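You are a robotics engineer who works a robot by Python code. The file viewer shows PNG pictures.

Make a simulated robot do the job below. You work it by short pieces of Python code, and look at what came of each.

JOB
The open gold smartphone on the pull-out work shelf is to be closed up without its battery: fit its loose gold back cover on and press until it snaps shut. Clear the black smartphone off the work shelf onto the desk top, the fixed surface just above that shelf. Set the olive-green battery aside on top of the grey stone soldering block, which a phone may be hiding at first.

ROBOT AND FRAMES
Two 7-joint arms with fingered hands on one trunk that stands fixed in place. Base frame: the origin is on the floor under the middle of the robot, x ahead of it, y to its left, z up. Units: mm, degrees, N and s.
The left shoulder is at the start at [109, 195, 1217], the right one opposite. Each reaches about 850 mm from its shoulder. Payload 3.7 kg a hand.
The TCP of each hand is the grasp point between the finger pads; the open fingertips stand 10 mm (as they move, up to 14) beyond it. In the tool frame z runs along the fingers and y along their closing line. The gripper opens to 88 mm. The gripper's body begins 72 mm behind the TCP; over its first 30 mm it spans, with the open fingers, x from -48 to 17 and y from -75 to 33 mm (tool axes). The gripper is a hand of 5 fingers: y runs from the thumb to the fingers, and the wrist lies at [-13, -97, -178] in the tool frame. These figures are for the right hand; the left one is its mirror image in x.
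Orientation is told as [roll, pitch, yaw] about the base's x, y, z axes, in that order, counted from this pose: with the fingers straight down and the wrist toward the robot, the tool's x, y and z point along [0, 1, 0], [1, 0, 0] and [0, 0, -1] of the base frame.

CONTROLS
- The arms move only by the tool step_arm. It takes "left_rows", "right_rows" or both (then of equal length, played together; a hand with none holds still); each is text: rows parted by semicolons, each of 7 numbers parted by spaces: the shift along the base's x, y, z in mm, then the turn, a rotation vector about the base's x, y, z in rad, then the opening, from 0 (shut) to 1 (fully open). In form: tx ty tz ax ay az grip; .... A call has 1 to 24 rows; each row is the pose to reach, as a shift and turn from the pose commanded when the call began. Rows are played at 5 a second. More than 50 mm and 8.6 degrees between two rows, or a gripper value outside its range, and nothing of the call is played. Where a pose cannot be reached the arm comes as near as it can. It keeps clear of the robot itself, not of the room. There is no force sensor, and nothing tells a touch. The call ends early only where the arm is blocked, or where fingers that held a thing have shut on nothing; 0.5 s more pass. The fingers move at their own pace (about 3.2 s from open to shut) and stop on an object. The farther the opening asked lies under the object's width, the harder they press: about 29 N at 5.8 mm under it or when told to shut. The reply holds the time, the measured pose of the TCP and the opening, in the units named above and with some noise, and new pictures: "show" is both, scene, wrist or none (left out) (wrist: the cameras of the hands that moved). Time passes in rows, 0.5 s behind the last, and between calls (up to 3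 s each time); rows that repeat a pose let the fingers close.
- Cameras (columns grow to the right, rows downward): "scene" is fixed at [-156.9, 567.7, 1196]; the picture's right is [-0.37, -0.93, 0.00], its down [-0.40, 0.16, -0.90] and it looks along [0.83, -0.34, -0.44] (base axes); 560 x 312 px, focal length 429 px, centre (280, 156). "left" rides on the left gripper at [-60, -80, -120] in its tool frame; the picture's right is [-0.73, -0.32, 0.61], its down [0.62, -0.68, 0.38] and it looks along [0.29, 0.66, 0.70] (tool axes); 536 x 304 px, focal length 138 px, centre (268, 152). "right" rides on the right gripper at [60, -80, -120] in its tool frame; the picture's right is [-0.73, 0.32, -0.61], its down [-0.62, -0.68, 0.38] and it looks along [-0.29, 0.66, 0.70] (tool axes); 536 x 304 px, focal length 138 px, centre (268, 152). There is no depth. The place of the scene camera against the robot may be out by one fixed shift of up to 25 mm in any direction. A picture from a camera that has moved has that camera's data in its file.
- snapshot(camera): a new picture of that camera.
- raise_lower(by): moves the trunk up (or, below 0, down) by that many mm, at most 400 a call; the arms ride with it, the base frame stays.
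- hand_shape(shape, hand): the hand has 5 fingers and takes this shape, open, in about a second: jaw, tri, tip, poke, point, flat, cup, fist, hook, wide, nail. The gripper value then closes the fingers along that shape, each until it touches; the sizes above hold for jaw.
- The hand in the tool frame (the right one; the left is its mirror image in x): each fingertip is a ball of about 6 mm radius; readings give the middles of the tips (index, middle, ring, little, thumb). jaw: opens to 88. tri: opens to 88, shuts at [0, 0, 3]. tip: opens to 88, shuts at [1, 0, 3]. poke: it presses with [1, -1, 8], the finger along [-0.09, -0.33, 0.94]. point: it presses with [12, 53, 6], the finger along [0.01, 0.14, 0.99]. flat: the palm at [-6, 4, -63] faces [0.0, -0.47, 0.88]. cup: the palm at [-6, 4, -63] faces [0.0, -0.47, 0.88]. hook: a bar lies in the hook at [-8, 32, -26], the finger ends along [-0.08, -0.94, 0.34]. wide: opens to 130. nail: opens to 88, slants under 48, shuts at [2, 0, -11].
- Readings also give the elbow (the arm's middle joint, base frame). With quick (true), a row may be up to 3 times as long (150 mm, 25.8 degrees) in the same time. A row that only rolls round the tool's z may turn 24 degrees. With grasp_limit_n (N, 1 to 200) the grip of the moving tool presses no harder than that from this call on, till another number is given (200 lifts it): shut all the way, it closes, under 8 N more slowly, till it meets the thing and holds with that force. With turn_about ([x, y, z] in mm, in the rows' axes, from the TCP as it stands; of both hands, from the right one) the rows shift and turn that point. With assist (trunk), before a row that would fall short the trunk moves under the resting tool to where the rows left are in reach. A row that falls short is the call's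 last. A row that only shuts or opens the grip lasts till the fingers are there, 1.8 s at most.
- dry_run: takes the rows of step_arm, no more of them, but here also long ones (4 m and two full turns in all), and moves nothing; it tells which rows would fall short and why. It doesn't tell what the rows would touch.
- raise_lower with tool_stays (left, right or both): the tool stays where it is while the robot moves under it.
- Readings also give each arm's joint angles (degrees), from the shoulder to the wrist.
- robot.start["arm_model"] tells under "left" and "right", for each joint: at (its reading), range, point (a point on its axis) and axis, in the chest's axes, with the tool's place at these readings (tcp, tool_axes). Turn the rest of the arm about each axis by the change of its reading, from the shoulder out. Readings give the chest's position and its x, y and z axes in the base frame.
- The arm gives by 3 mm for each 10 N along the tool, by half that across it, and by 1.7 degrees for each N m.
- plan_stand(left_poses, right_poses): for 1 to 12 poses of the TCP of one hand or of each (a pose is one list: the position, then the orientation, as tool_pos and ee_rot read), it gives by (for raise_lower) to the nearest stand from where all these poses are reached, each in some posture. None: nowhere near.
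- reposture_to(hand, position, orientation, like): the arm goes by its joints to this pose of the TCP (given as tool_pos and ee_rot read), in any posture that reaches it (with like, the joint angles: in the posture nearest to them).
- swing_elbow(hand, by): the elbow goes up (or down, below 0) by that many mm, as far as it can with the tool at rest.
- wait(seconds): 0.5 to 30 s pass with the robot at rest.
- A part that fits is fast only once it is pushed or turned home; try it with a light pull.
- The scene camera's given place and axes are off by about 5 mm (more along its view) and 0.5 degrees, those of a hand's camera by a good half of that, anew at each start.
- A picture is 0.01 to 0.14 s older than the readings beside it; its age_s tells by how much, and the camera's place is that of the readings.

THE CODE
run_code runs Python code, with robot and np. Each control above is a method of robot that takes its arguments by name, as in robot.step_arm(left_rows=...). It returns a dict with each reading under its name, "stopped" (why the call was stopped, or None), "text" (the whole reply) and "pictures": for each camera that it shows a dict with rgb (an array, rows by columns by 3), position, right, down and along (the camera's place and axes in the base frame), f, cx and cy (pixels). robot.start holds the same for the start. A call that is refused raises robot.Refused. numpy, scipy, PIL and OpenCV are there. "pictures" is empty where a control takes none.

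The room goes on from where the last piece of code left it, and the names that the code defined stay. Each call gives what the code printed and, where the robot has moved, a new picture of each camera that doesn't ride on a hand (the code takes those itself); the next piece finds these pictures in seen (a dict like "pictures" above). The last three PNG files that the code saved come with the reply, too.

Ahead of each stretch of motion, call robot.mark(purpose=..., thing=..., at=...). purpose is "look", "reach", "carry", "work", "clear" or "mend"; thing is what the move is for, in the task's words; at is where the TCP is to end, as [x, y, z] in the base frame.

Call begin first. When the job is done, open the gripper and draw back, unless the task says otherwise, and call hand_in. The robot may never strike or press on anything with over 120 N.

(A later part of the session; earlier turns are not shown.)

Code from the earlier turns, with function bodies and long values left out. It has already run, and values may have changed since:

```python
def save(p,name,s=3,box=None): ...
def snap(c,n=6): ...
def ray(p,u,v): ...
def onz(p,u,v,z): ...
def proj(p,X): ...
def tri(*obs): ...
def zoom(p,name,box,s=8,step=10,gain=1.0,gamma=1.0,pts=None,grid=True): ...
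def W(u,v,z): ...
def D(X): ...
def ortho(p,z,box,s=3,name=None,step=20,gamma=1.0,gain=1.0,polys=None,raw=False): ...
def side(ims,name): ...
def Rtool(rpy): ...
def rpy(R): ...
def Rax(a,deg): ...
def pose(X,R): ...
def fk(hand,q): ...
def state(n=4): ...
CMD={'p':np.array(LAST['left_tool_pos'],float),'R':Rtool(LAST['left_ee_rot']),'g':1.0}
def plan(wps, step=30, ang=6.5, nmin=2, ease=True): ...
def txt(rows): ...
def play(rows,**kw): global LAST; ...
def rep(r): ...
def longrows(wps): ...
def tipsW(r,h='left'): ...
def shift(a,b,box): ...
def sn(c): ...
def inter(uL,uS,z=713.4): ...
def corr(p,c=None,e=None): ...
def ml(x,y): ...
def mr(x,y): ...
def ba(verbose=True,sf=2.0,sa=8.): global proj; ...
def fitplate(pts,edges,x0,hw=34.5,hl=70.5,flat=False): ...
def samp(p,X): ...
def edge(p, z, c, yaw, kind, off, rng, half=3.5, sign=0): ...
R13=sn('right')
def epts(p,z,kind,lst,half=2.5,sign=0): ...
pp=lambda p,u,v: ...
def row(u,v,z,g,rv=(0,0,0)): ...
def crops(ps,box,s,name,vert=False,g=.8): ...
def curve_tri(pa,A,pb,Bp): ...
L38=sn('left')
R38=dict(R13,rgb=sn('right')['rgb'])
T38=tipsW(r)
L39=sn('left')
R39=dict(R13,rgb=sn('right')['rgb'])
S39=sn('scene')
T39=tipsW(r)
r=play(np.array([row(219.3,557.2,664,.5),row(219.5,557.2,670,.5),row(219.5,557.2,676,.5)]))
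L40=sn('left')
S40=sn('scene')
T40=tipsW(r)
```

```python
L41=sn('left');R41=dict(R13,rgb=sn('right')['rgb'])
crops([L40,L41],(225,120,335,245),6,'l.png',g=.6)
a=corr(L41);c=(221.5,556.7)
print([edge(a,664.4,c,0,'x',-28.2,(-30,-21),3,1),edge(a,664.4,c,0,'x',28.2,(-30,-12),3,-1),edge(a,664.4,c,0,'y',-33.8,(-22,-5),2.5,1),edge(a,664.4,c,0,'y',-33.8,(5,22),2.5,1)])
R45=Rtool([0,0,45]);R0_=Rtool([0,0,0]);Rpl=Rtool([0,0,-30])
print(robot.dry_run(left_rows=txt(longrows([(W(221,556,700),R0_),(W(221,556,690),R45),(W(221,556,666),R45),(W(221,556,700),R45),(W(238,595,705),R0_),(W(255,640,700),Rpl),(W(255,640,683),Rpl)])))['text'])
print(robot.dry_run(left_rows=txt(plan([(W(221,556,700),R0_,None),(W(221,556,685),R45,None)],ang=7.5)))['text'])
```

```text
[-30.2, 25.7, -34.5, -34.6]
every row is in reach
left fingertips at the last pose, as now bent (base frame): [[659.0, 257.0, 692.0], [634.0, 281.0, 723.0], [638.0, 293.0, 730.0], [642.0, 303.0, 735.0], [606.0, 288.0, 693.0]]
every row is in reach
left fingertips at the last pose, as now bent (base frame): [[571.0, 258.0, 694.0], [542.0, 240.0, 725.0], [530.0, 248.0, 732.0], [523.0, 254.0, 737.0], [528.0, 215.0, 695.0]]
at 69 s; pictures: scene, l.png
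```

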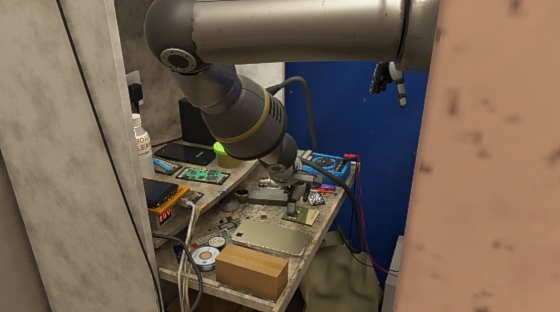

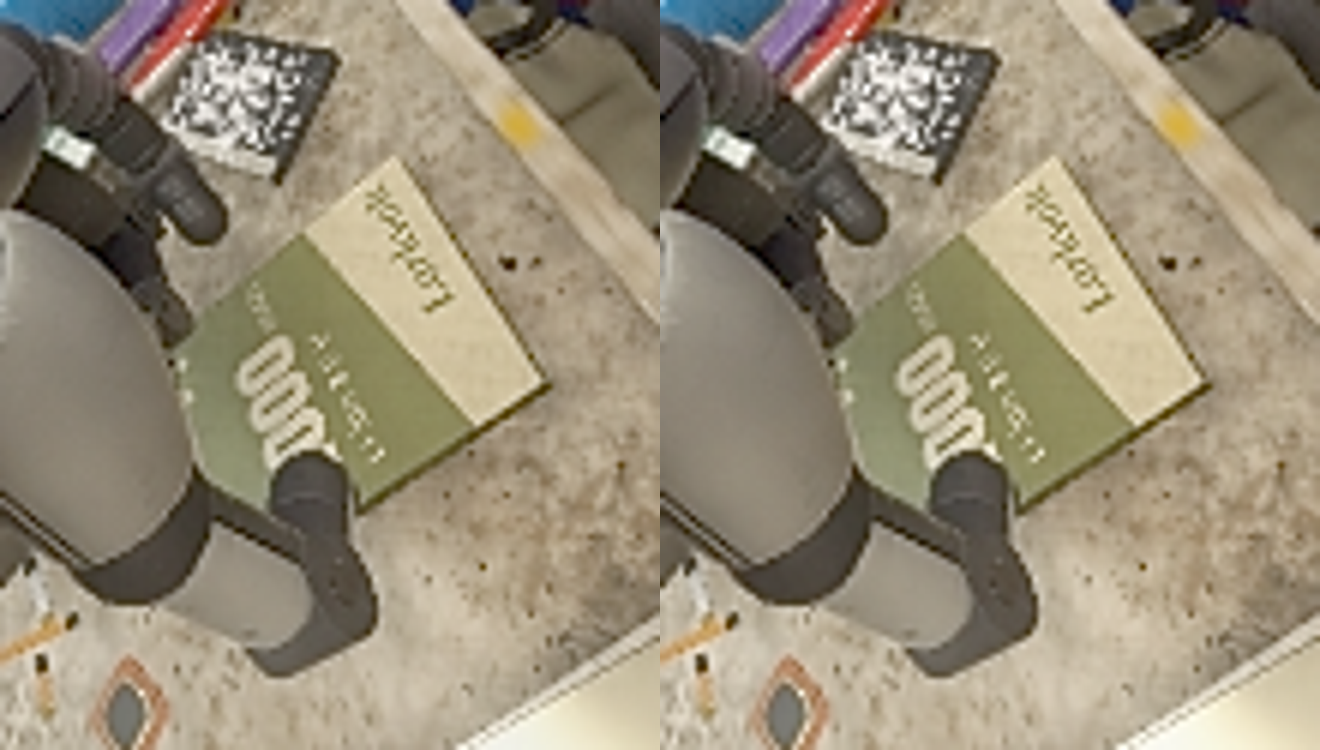

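```python
robot.mark(purpose='mend',thing='olive-green battery',at=[float(x) for x in W(219.3,556.3,668).round()])
r=play(plan([(W(219.3,556.3,690),R0_,.8),(W(219.3,556.3,690),R45,1.0)],ang=8.2))
r=robot.hand_shape(shape='tip',hand='left');LAST=r;CMD['g']=1.0
r=play(np.array([row(219.3,556.5,685,.95),row(219.3,556.5,680,.9),row(219.3,556.5,676,.85)]))
L42=sn('left');R42=sn('right');S42=sn('scene');T42=tipsW(r);print(D(T42).round(1)[[0,4]],D(L42['position']))
zoom(corr(L42),'l.png',(215,115,345,255),7,gamma=.6,pts=list(T42))
side([ortho(p,664.4,(170,490,270,620),5,gamma=0.8,step=10) for p in (L42,S42,R42)],'a.png')
a=corr(L42);c=(219.3,556.2)
print([edge(a,664.4,c,0,'x',28.2,(-30,-12),3,-1),edge(a,664.4,c,0,'x',28.2,(5,30),3),edge(a,664.4,c,0,'y',-33.8,(12,25),2.5,1),edge(a,664.4,c,0,'y',33.8,(-10,25),2.5)])
```

```text
t 72.2 stop None uvz [219.3 555.4 689.9] cmd [219.3 556.3 690. ] rot [-0.3, 0.0, 44.8] cmd [ 0.  0. 45.] w 80.7
  q [-66.2, 135.1, 45.6, 121.0, 30.4, -81.4, 144.7] elbow [  17.  606. 1067.] tips [[0.1, 47.3, 1.1], [8.2, -3.1, -40.2], [21.1, -5.8, -46.6], [30.9, -7.5, -52.0], [-0.3, -49.7, 1.1]]
t 74.8 stop None uvz [220.1 555.5 677. ] cmd [219.3 556.5 676. ] rot [-0.3, 0.0, 44.7] cmd [ 0.  0. 45.] w 78.0
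  q [-66.6, 137.7, 43.1, 118.4, 30.1, -79.3, 147.1] elbow [  32.  604. 1067.] tips [[0.0, 39.1, 4.9], [8.1, -2.8, -41.2], [20.7, -6.0, -48.4], [29.9, -7.4, -52.5], [0.3, -39.8, 3.6]]
[[220.3 594.6 672.1]
 [219.6 515.7 673.4]] [278.03438636 476.73139188 796.3       ]
[25.7, 27.1, -33.8, 34.1]
at 75 s; pictures: scene, l.png, a.png
```

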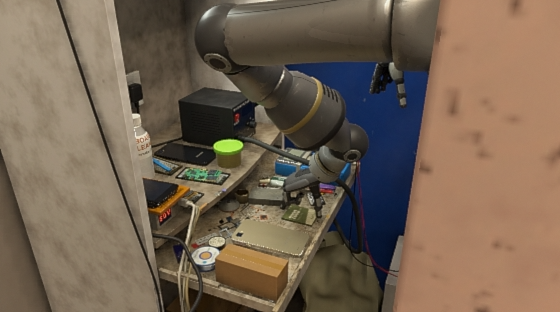

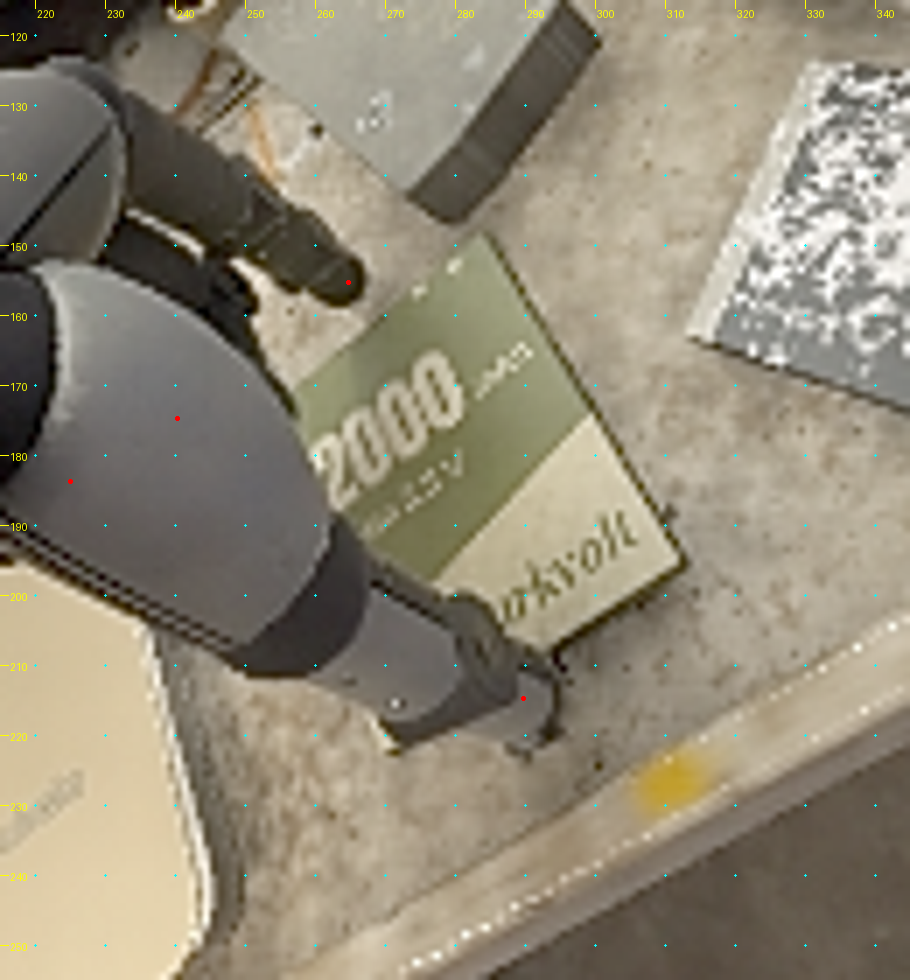

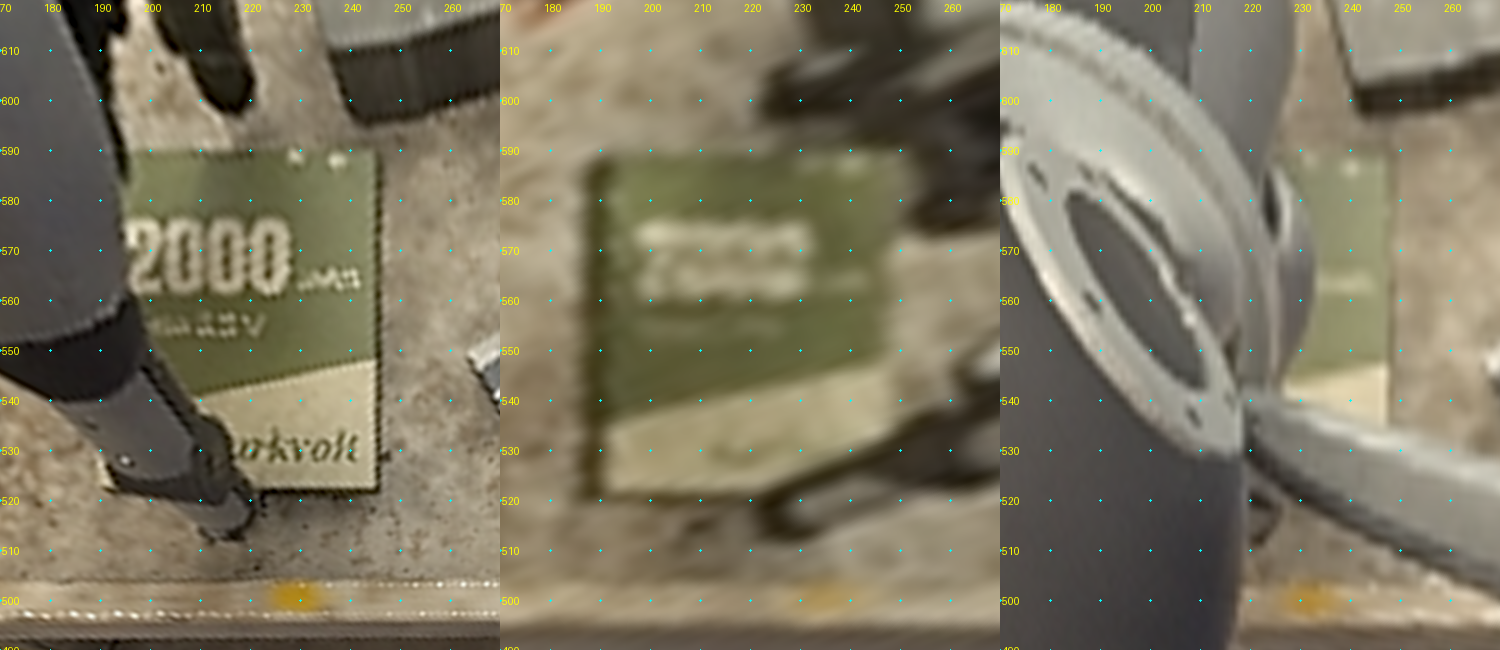

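```python
robot.mark(purpose='reach',thing='olive-green battery',at=[float(x) for x in W(217.7,557.8,669).round()])
r=play(np.array([row(217.7,557.8,676,.92)]))
print(D(tipsW(r)).round(1)[[0,4]])
ft=np.array(r['left_fingertips']);gap=ft[0,1]-ft[4,1]-12;print('gap',gap)
if 71<gap<80:
    r=play(np.array([row(217.7,557.8,671,.92),row(217.7,557.8,666.8,.92)]))
L43=sn('left');S43=sn('scene');T43=tipsW(r);print(D(T43).round(1)[[0,4]],D(L43['position']))
zoom(corr(L43),'l.png',(215,115,345,255),7,gamma=.6,pts=list(T43))
side([ortho(p,664.4,(170,490,270,620),6,gamma=0.7,step=10) for p in (L43,S43)],'a.png')
```

```text
t 75.5 stop None uvz [217.6 559.2 676.1] cmd [217.7 557.8 676. ] rot [-0.2, 0.1, 44.7] cmd [ 0.  0. 45.] w 78.3
  q [-66.5, 137.2, 42.9, 118.5, 29.8, -79.0, 147.0] elbow [  31.  604. 1068.] tips [[-0.7, 45.8, 3.8], [6.7, -2.4, -40.6], [21.1, -5.8, -47.2], [30.2, -7.0, -52.9], [0.1, -47.2, 2.6]]
[[218.6 605.  672.2]
 [217.3 512.  673.6]]
gap 81.0
[[218.6 605.  672.2]
 [217.3 512.  673.6]] [274.92311653 478.14560544 795.8       ]
at 75 s; pictures: scene, l.png, a.png
```

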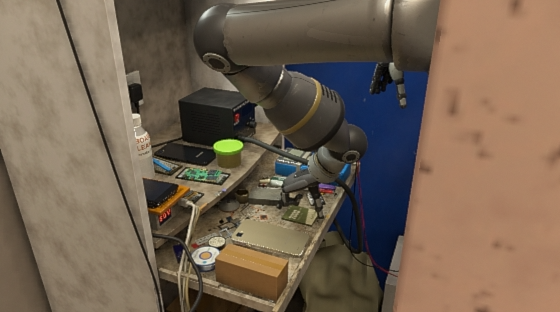

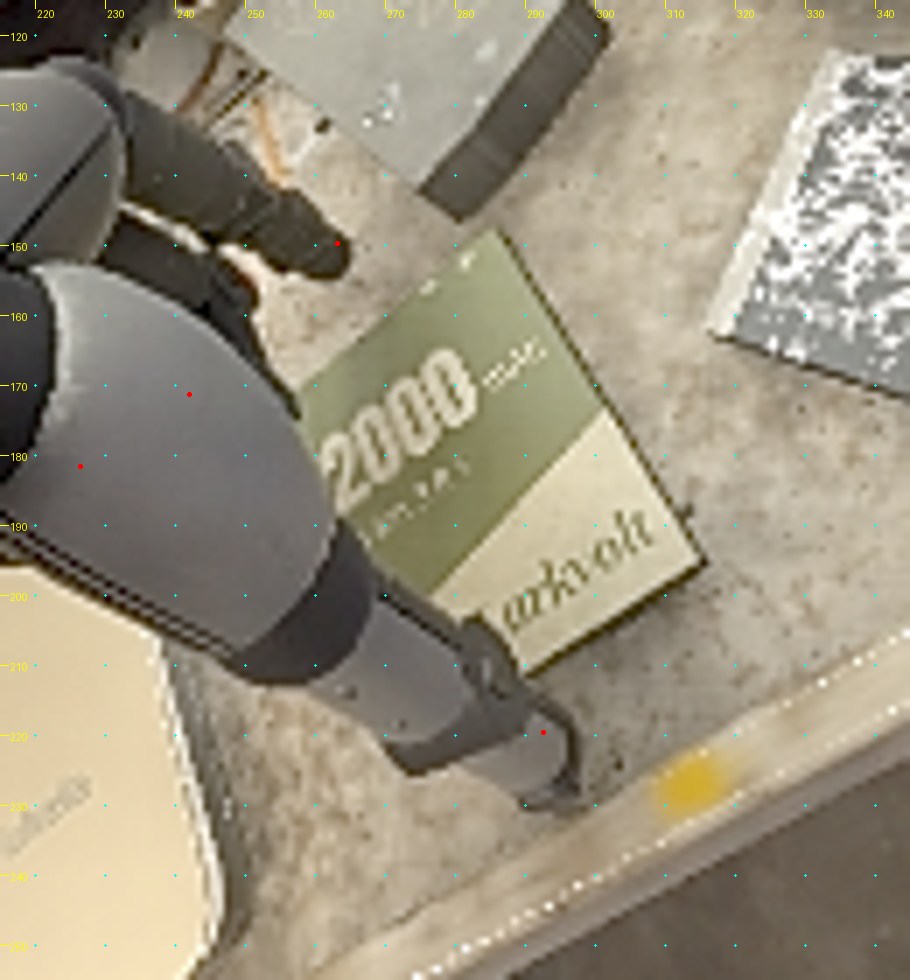

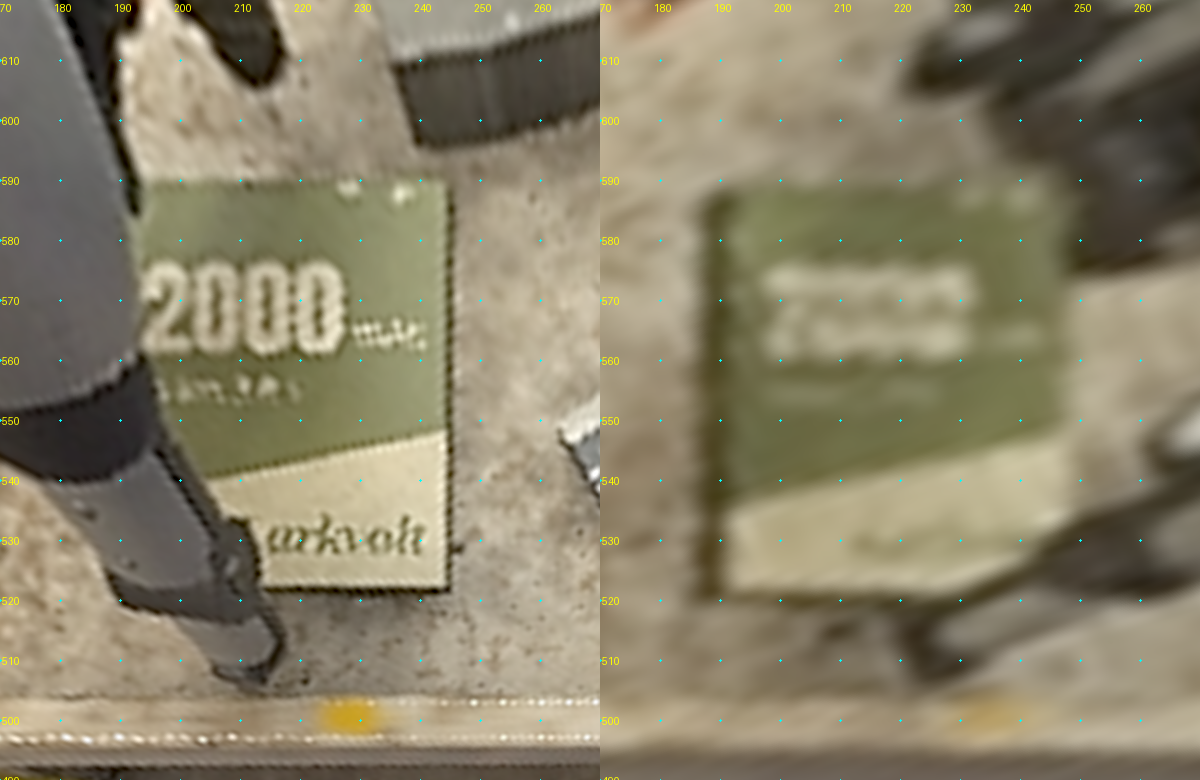

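```python
print(CMD)
print(D(CMD['p']))
pl=sn('left'); ps=sn('scene'); pr=dict(R13,rgb=sn('right')['rgb'])
from PIL import Image
Image.fromarray(pl['rgb']).resize((1608,912),Image.LANCZOS).save('l.png')
Image.fromarray(ps['rgb']).resize((1680,936),Image.LANCZOS).save('s.png')
Image.fromarray(pr['rgb']).resize((1608,912),Image.LANCZOS).save('r.png')
import inspect
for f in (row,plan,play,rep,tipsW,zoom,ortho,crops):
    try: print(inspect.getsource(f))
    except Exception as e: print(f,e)
```

```text
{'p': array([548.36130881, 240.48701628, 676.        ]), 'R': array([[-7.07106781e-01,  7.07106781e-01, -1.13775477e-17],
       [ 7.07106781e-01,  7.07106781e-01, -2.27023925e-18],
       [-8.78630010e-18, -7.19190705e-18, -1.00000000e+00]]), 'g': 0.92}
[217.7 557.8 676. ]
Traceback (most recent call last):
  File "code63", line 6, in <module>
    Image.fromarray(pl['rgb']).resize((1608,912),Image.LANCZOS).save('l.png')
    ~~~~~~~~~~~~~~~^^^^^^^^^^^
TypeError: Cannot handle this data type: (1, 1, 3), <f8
at 75 s; pictures: none, as the robot has not moved
```

```python
def sv(p,n,s=3):
    a=np.clip(p['rgb'],0,255).astype(np.uint8)
    Image.fromarray(a).resize((a.shape[1]*s,a.shape[0]*s),Image.LANCZOS).save(n)
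sv(pl,'l.png');sv(ps,'s.png');sv(pr,'r.png')
```

```text
at 75 s; pictures: l.png, s.png, r.png
```

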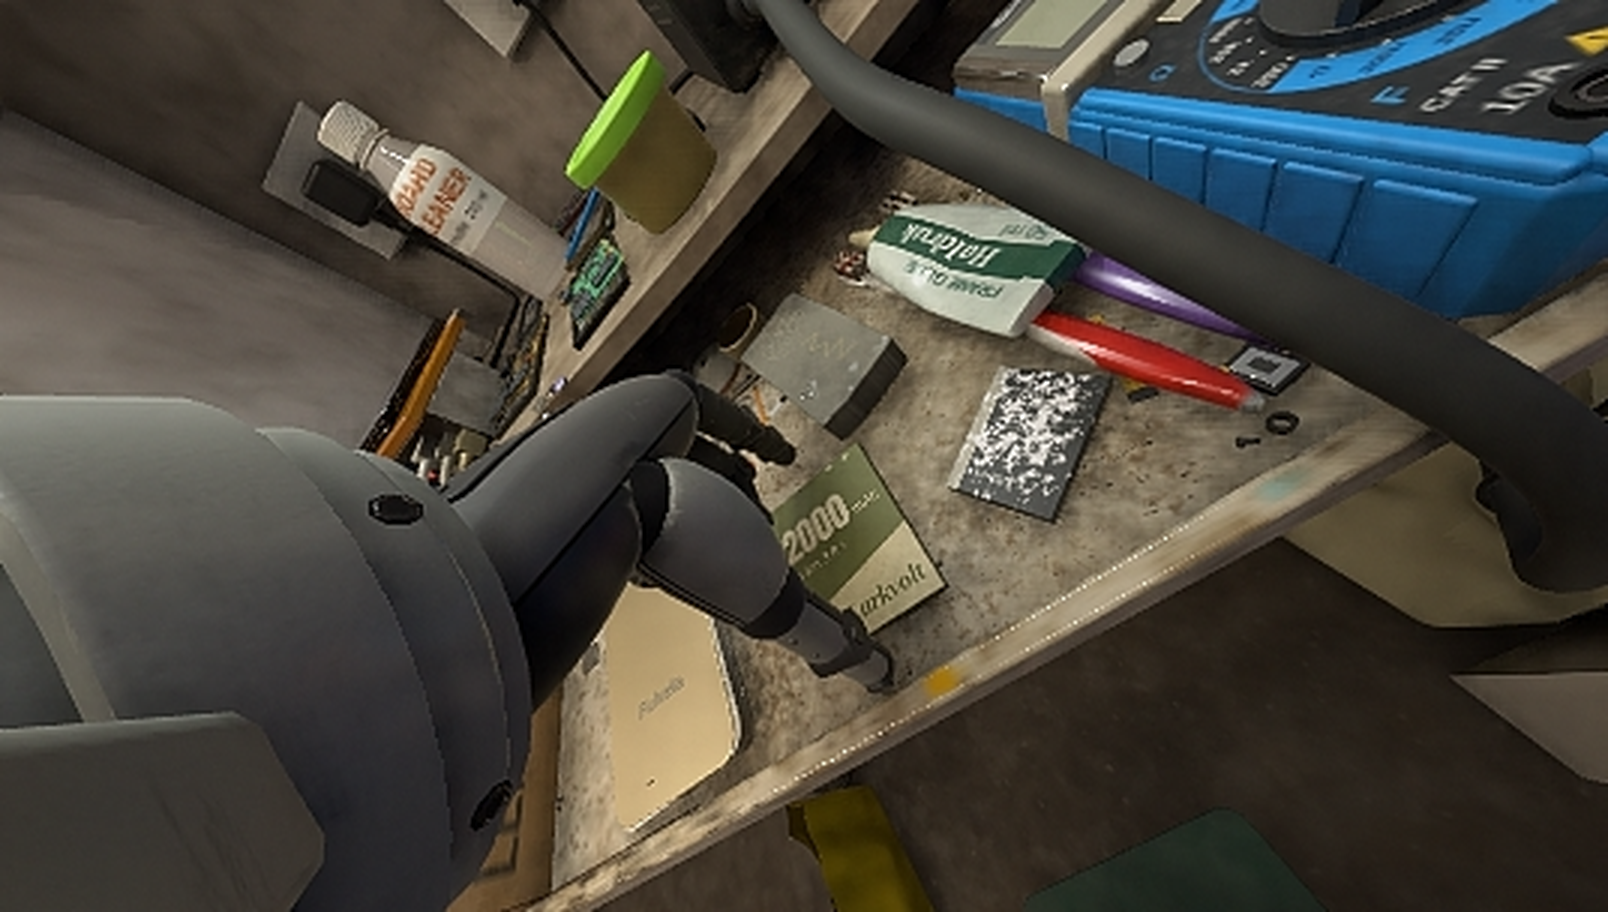

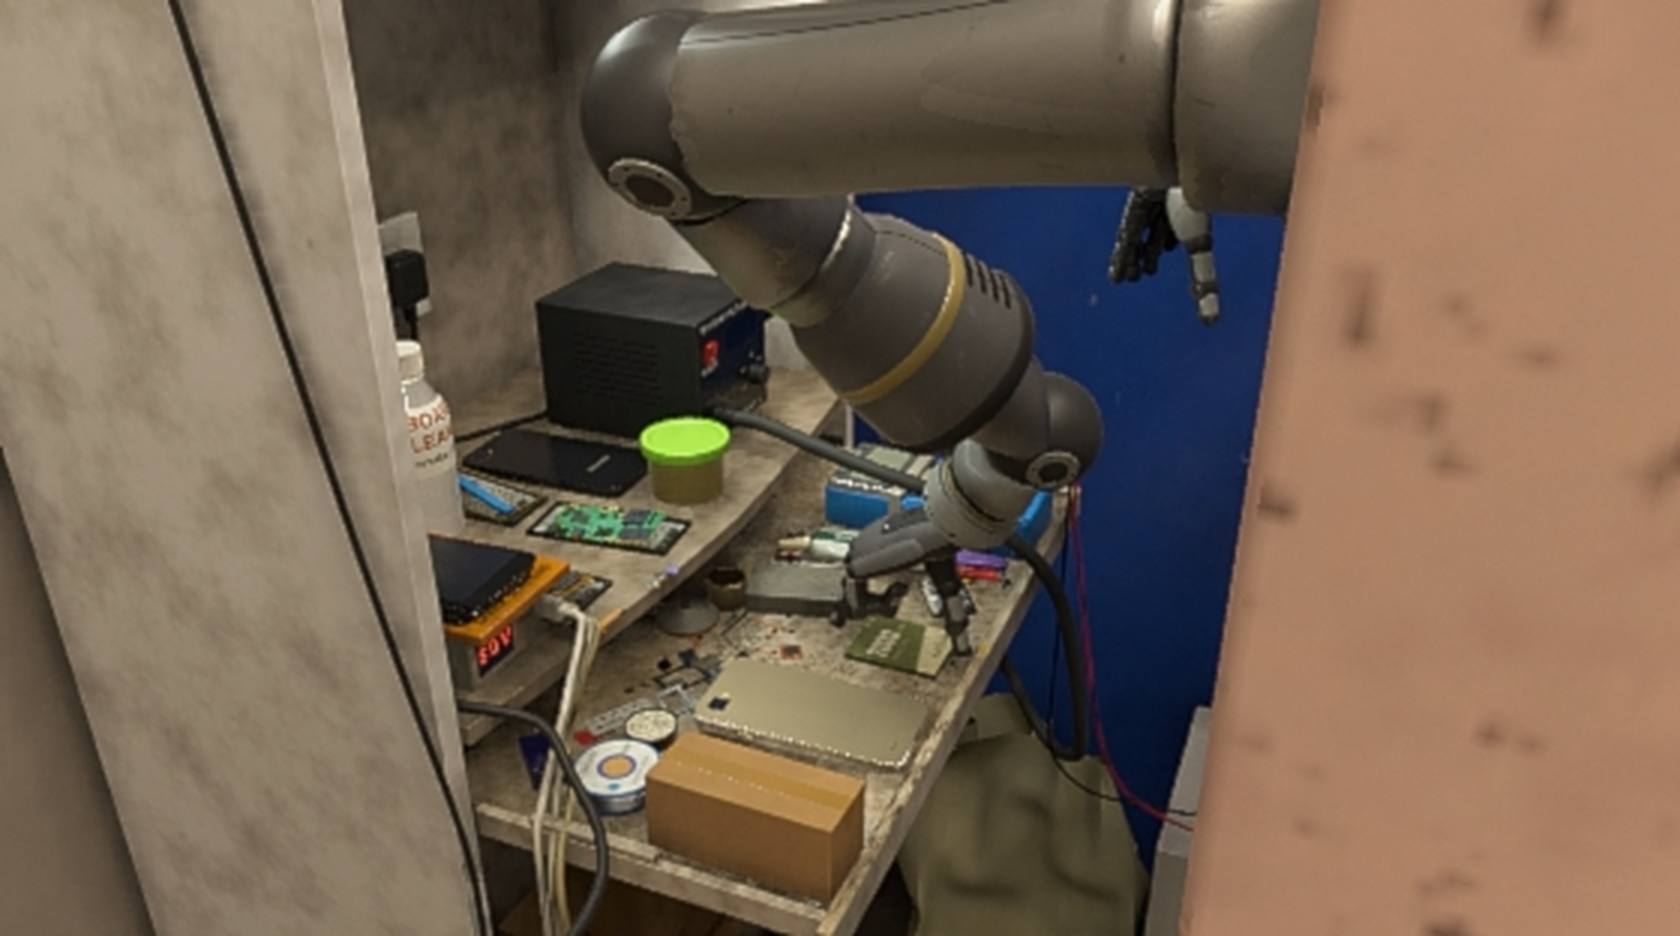

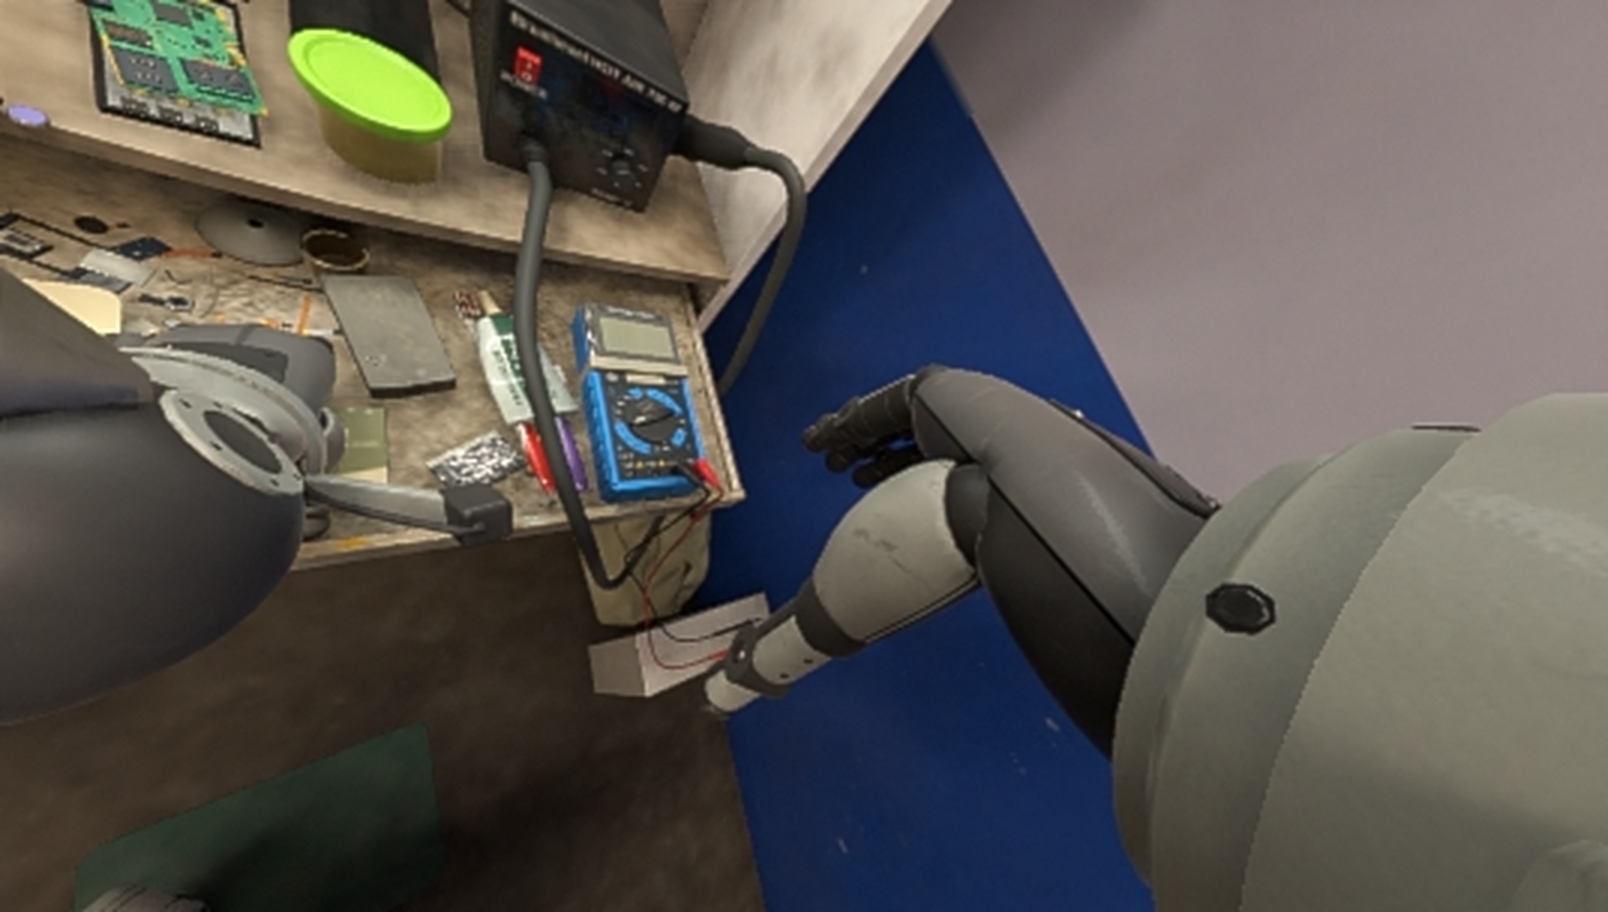

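```python
print(LAST['text'][:900])
robot.mark(purpose='reach',thing='olive-green battery',at=[float(x) for x in W(217.7,557.8,667)])
rows=np.array([row(217.7,557.8,672,0.92),row(217.7,557.8,669,0.92),row(217.7,557.8,667.2,0.92)])
r=play(rows,show='both')
print(D(tipsW(r)).round(1))
pl=sn('left'); ps=sn('scene')
zoom(pl,'l.png',(220,110,340,250),7,gamma=.7,grid=False)
zoom(ps,'s.png',(265,175,345,235),12,gamma=.7,grid=False)
```

```text
time_s: 75.5
left_tool_pos: [549.3, 241.5, 676.1]
left_ee_rot: [-0.2, 0.1, 44.7]
left_width: 78.3
left_shape: tip
left_fingertips: [[-0.7, 45.8, 3.8], [6.7, -2.4, -40.6], [21.1, -5.8, -47.2], [30.2, -7.0, -52.9], [0.1, -47.2, 2.6]]
left_joint angles: [-66.5, 137.2, 42.9, 118.5, 29.8, -79.0, 147.0]
left_elbow: [449.0, 405.4, 1067.8]
right_tool_pos: [551.3, 42.5, 901.4]
right_ee_rot: [0.0, 0.1, 0.0]
right_width: 87.8
right_shape: jaw
right_fingertips: [[5.1, 48.5, 1.2], [-8.7, 49.6, 3.3], [-23.4, 50.3, 0.3], [-35.8, 47.6, -17.0], [0.5, -49.7, 0.6]]
right_joint angles: [108.8, 18.3, -87.2, 125.6, -134.7, 104.3, -79.7]
right_elbow: [516.4, -269.7, 1056.2]
left joints allow a turn about the tool's z of: [250.0, -40.0]
trunk travel left (down, up): [-137.0, 279.0]
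chest position: [175.5, -0.4, 1122.0]
chest axes: [[0.8729, 0.0, -0.4878], [0.0, 1.0, 0.0], [0.4878, 0.0, 0.8729]]
t 76.4 stop None uvz [219.  557.1 668. ] cmd [217.7 557.8 667.2] rot [-0.2, 0.0, 44.7] cmd [ 0.  0. 45.] w 78.6
  q [-66.4, 138.7, 41.4, 117.5, 29.7, -78.1, 148.6] elbow [  38.  604. 1061.] tips [[-0.7, 45.8, 3.8], [6.7, -2.4, -40.6], [21.1, -5.8, -47.2], [30.2, -7.0, -52.9], [-0.9, -47.5, 2.1]]
[[219.9 602.9 664.2]
 [212.1 554.8 708.6]
 [197.7 551.4 715.1]
 [188.6 550.3 720.8]
 [219.6 509.6 665.9]]
at 76 s; pictures: scene, l.png, s.png
```

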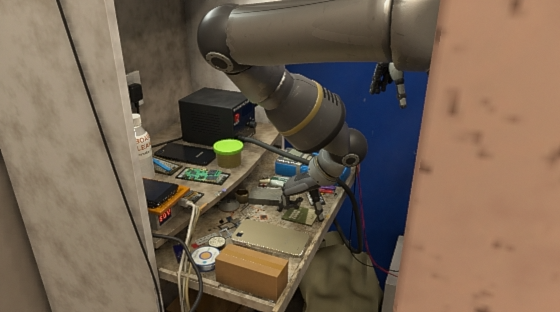

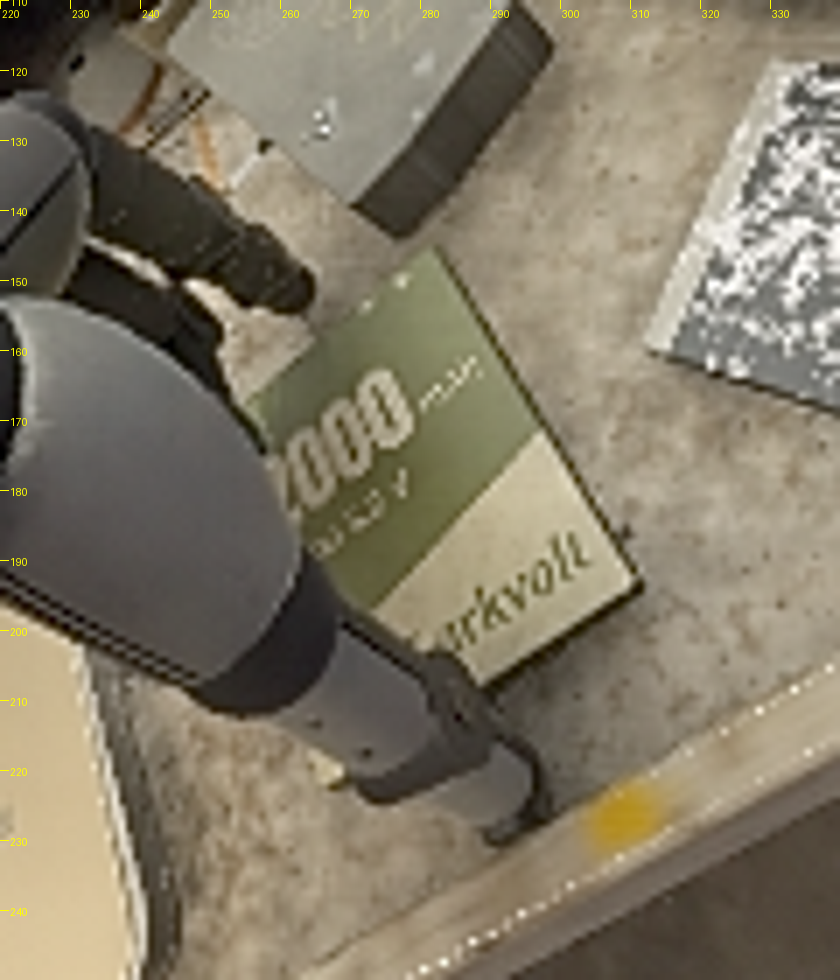

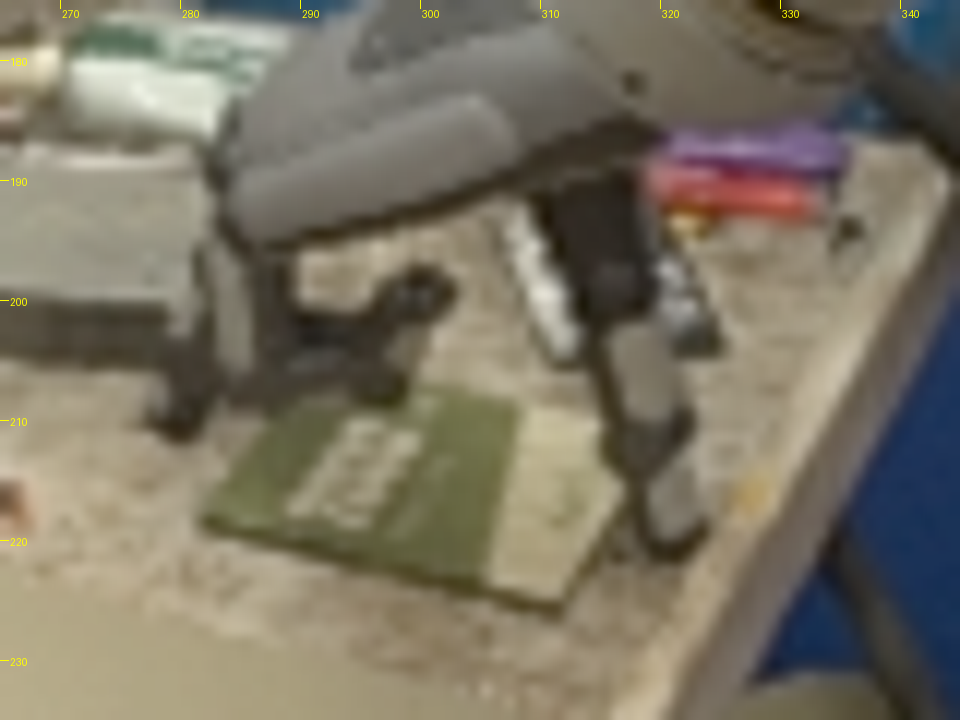

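```python
rows=np.array([row(217.5,557.5,666.7,0.86),row(217.5,557.2,666.5,0.6),row(217.5,557.2,666.5,0.0)])
r=play(rows,show='both',grasp_limit_n=5)
print(D(tipsW(r)).round(1))
pl=sn('left'); ps=sn('scene')
zoom(pl,'l.png',(220,110,340,250),7,gamma=.7,grid=False)
zoom(ps,'s.png',(265,175,345,235),12,gamma=.7,grid=False)
print(r['text'][:400])
```

```text
t 77.6 stop None uvz [218.2 557.8 668.7] cmd [217.5 557.2 666.5] rot [-0.3, -0.1, 44.7] cmd [ 0.  0. 45.] w 77.9
  q [-66.3, 138.7, 41.4, 117.7, 29.6, -78.2, 148.7] elbow [  40.  605. 1064.] tips [[-0.1, 40.0, 4.0], [7.3, -2.6, -47.1], [21.2, -6.1, -51.4], [30.0, -6.5, -57.1], [0.4, -41.2, 4.4]]
[[218.5 597.8 664.8]
 [210.7 555.1 715.8]
 [196.7 551.7 720. ]
 [187.9 551.3 725.6]
 [217.6 516.6 664.2]]
time_s: 77.6
left_tool_pos: [548.7, 240.1, 668.7]
left_ee_rot: [-0.3, -0.1, 44.7]
left_width: 77.9
left_shape: tip
left_fingertips: [[-0.1, 40.0, 4.0], [7.3, -2.6, -47.1], [21.2, -6.1, -51.4], [30.0, -6.5, -57.1], [0.4, -41.2, 4.4]]
left_joint angles: [-66.3, 138.7, 41.4, 117.7, 29.6, -78.2, 148.7]
left_elbow: [455.9, 399.8, 1064.4]
right_tool_pos: [551.0, 42.3, 901.2]
right_ee_rot: [0.0, 0.1, -0.
at 78 s; pictures: scene, l.png, s.png
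```

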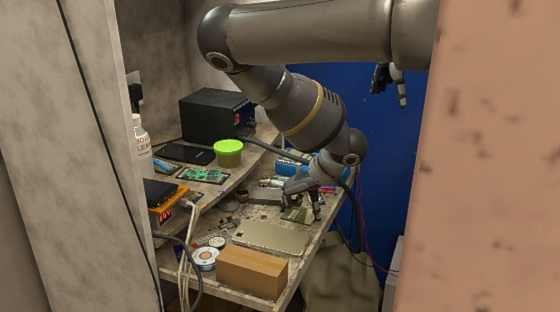

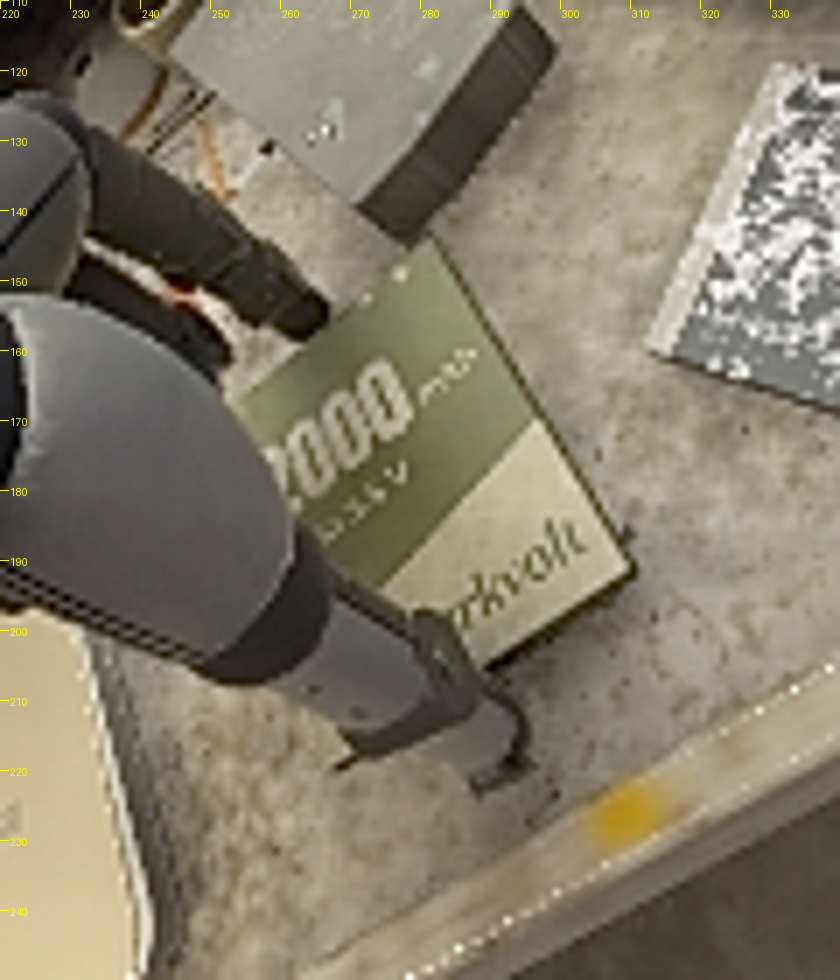

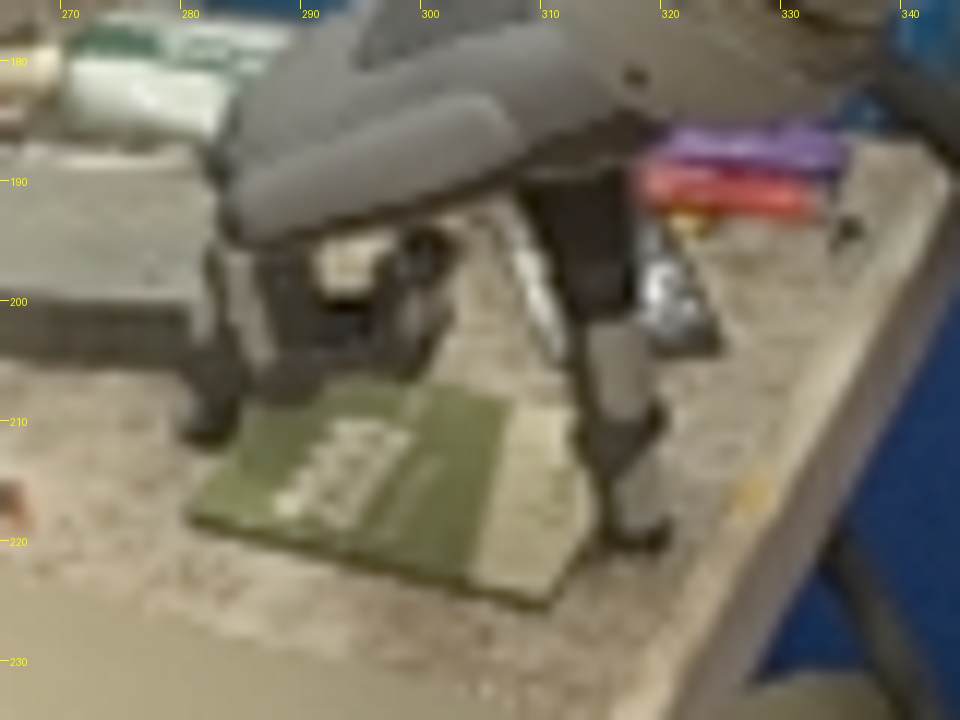

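```python
s0=robot.snapshot(camera='left'); print(s0['text'][:350])
pl0=sn('left')
robot.mark(purpose='carry',thing='olive-green battery',at=[float(x) for x in W(255,640,684)])
rows=np.array([row(217.5,557.2,669,0.0),row(217.5,557.2,673,0.0),row(217.5,557.2,680,0.0),row(217.5,557.2,688,0.0),row(217.5,557.2,694,0.0)])
r=play(rows,show='both')
print(D(tipsW(r)).round(1))
pl=sn('left'); ps=sn('scene')
crops([pl0,pl],(220,110,340,250),6,'l.png')
zoom(ps,'s.png',(255,160,345,235),12,gamma=.7,grid=False)
```

```text
taken
t 78.9 stop None uvz [216.7 559.  694.6] cmd [217.5 557.2 694. ] rot [-0.3, 0.0, 44.7] cmd [ 0.  0. 45.] w 77.9
  q [-62.7, 136.7, 41.6, 121.6, 31.6, -79.8, 147.0] elbow [  30.  607. 1078.] tips [[0.4, 38.4, 5.3], [7.2, -2.4, -48.1], [21.8, -3.8, -54.3], [31.7, -4.1, -58.3], [-1.2, -39.2, 3.1]]
[[216.5 597.4 689.3]
 [209.2 556.7 742.7]
 [194.6 555.4 748.8]
 [184.6 555.1 752.7]
 [217.7 519.8 691.5]]
at 79 s; pictures: scene, l.png, s.png
```

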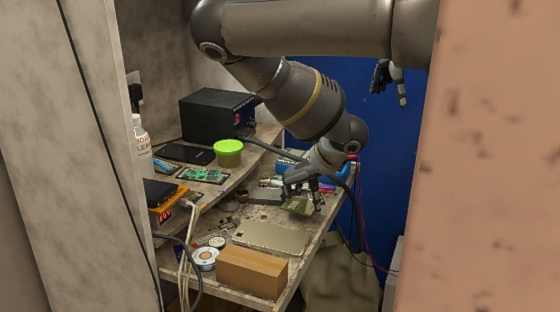

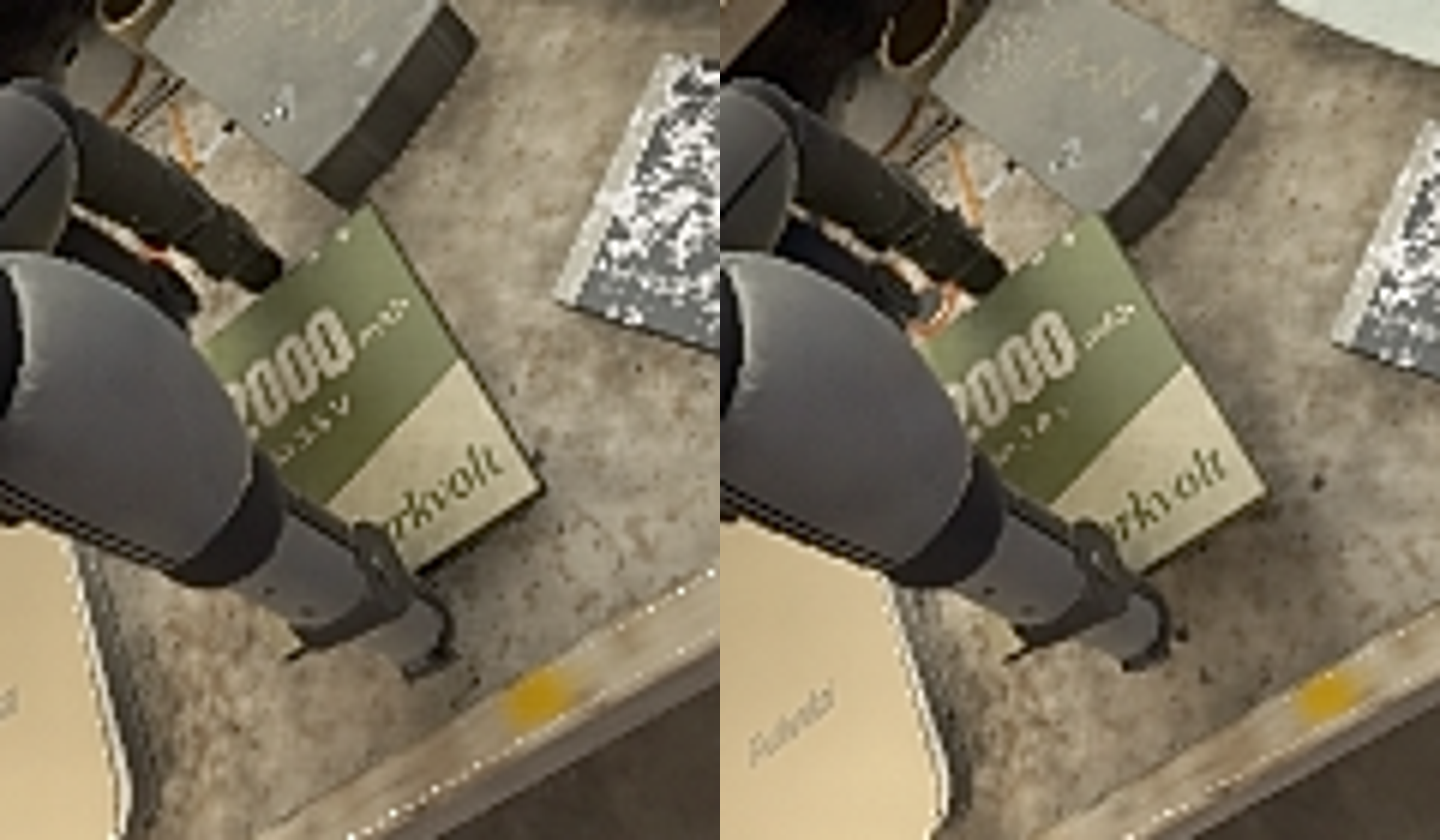

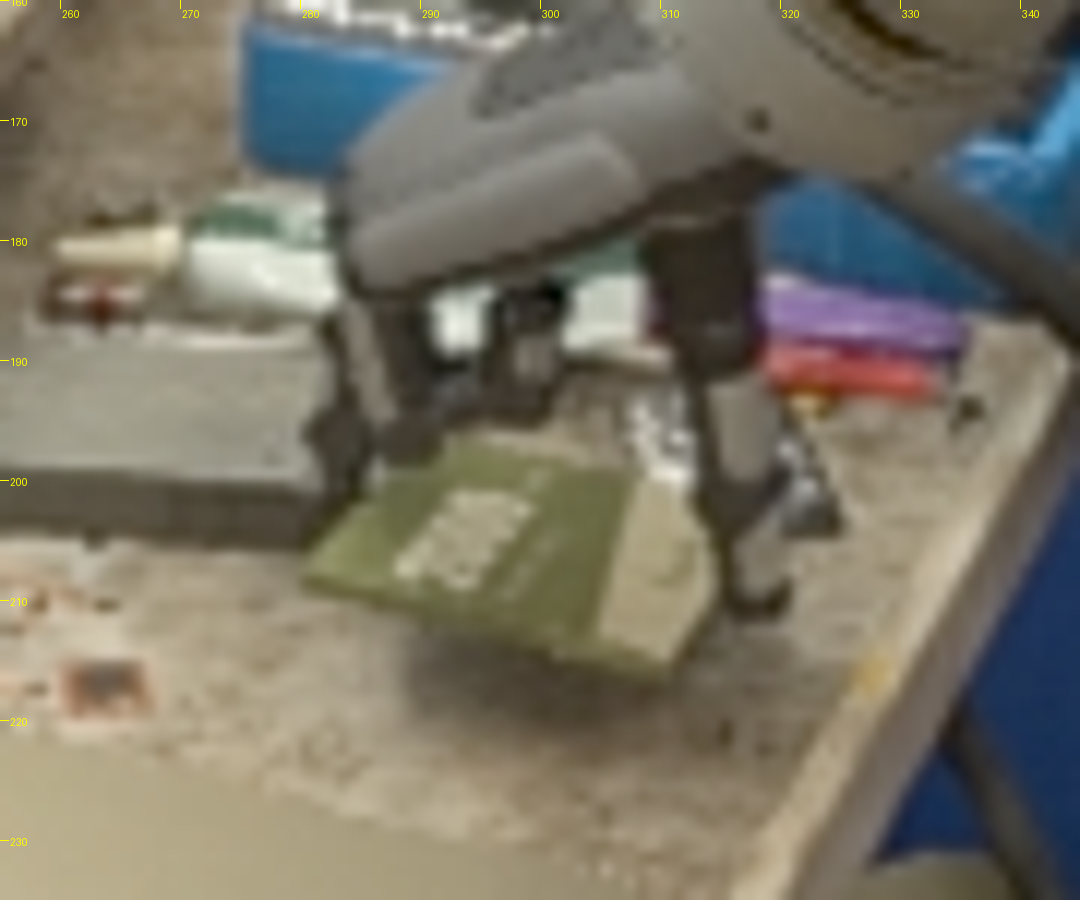

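```python
pr=dict(R13,rgb=sn('right')['rgb'])
a=ortho(pr,734,(160,640,340,760),4,gamma=.8); b=ortho(ps,734,(160,640,340,760),4,gamma=.8)
side([a,b],'a.png')
a=ortho(pr,676,(190,570,320,720),4,gamma=.8); b=ortho(ps,676,(190,570,320,720),4,gamma=.8);c=ortho(pl,676,(190,570,320,720),4,gamma=.8)
side([a,b,c],'b.png')
# project guessed knuckles
T=np.array(r['left_tool_pos']);Rm=Rtool(r['left_ee_rot'])
pts=[T+Rm@np.array(q) for q in [(36,y,z) for y in (0,10,20,30,40) for z in (-30,-40,-50,-60,-70)]]
zoom(corr(ps),'s.png',(265,160,335,220),14,gamma=.6,grid=False,pts=pts+list(tipsW(r)))
```

```text
at 79 s; pictures: a.png, b.png, s.png
```

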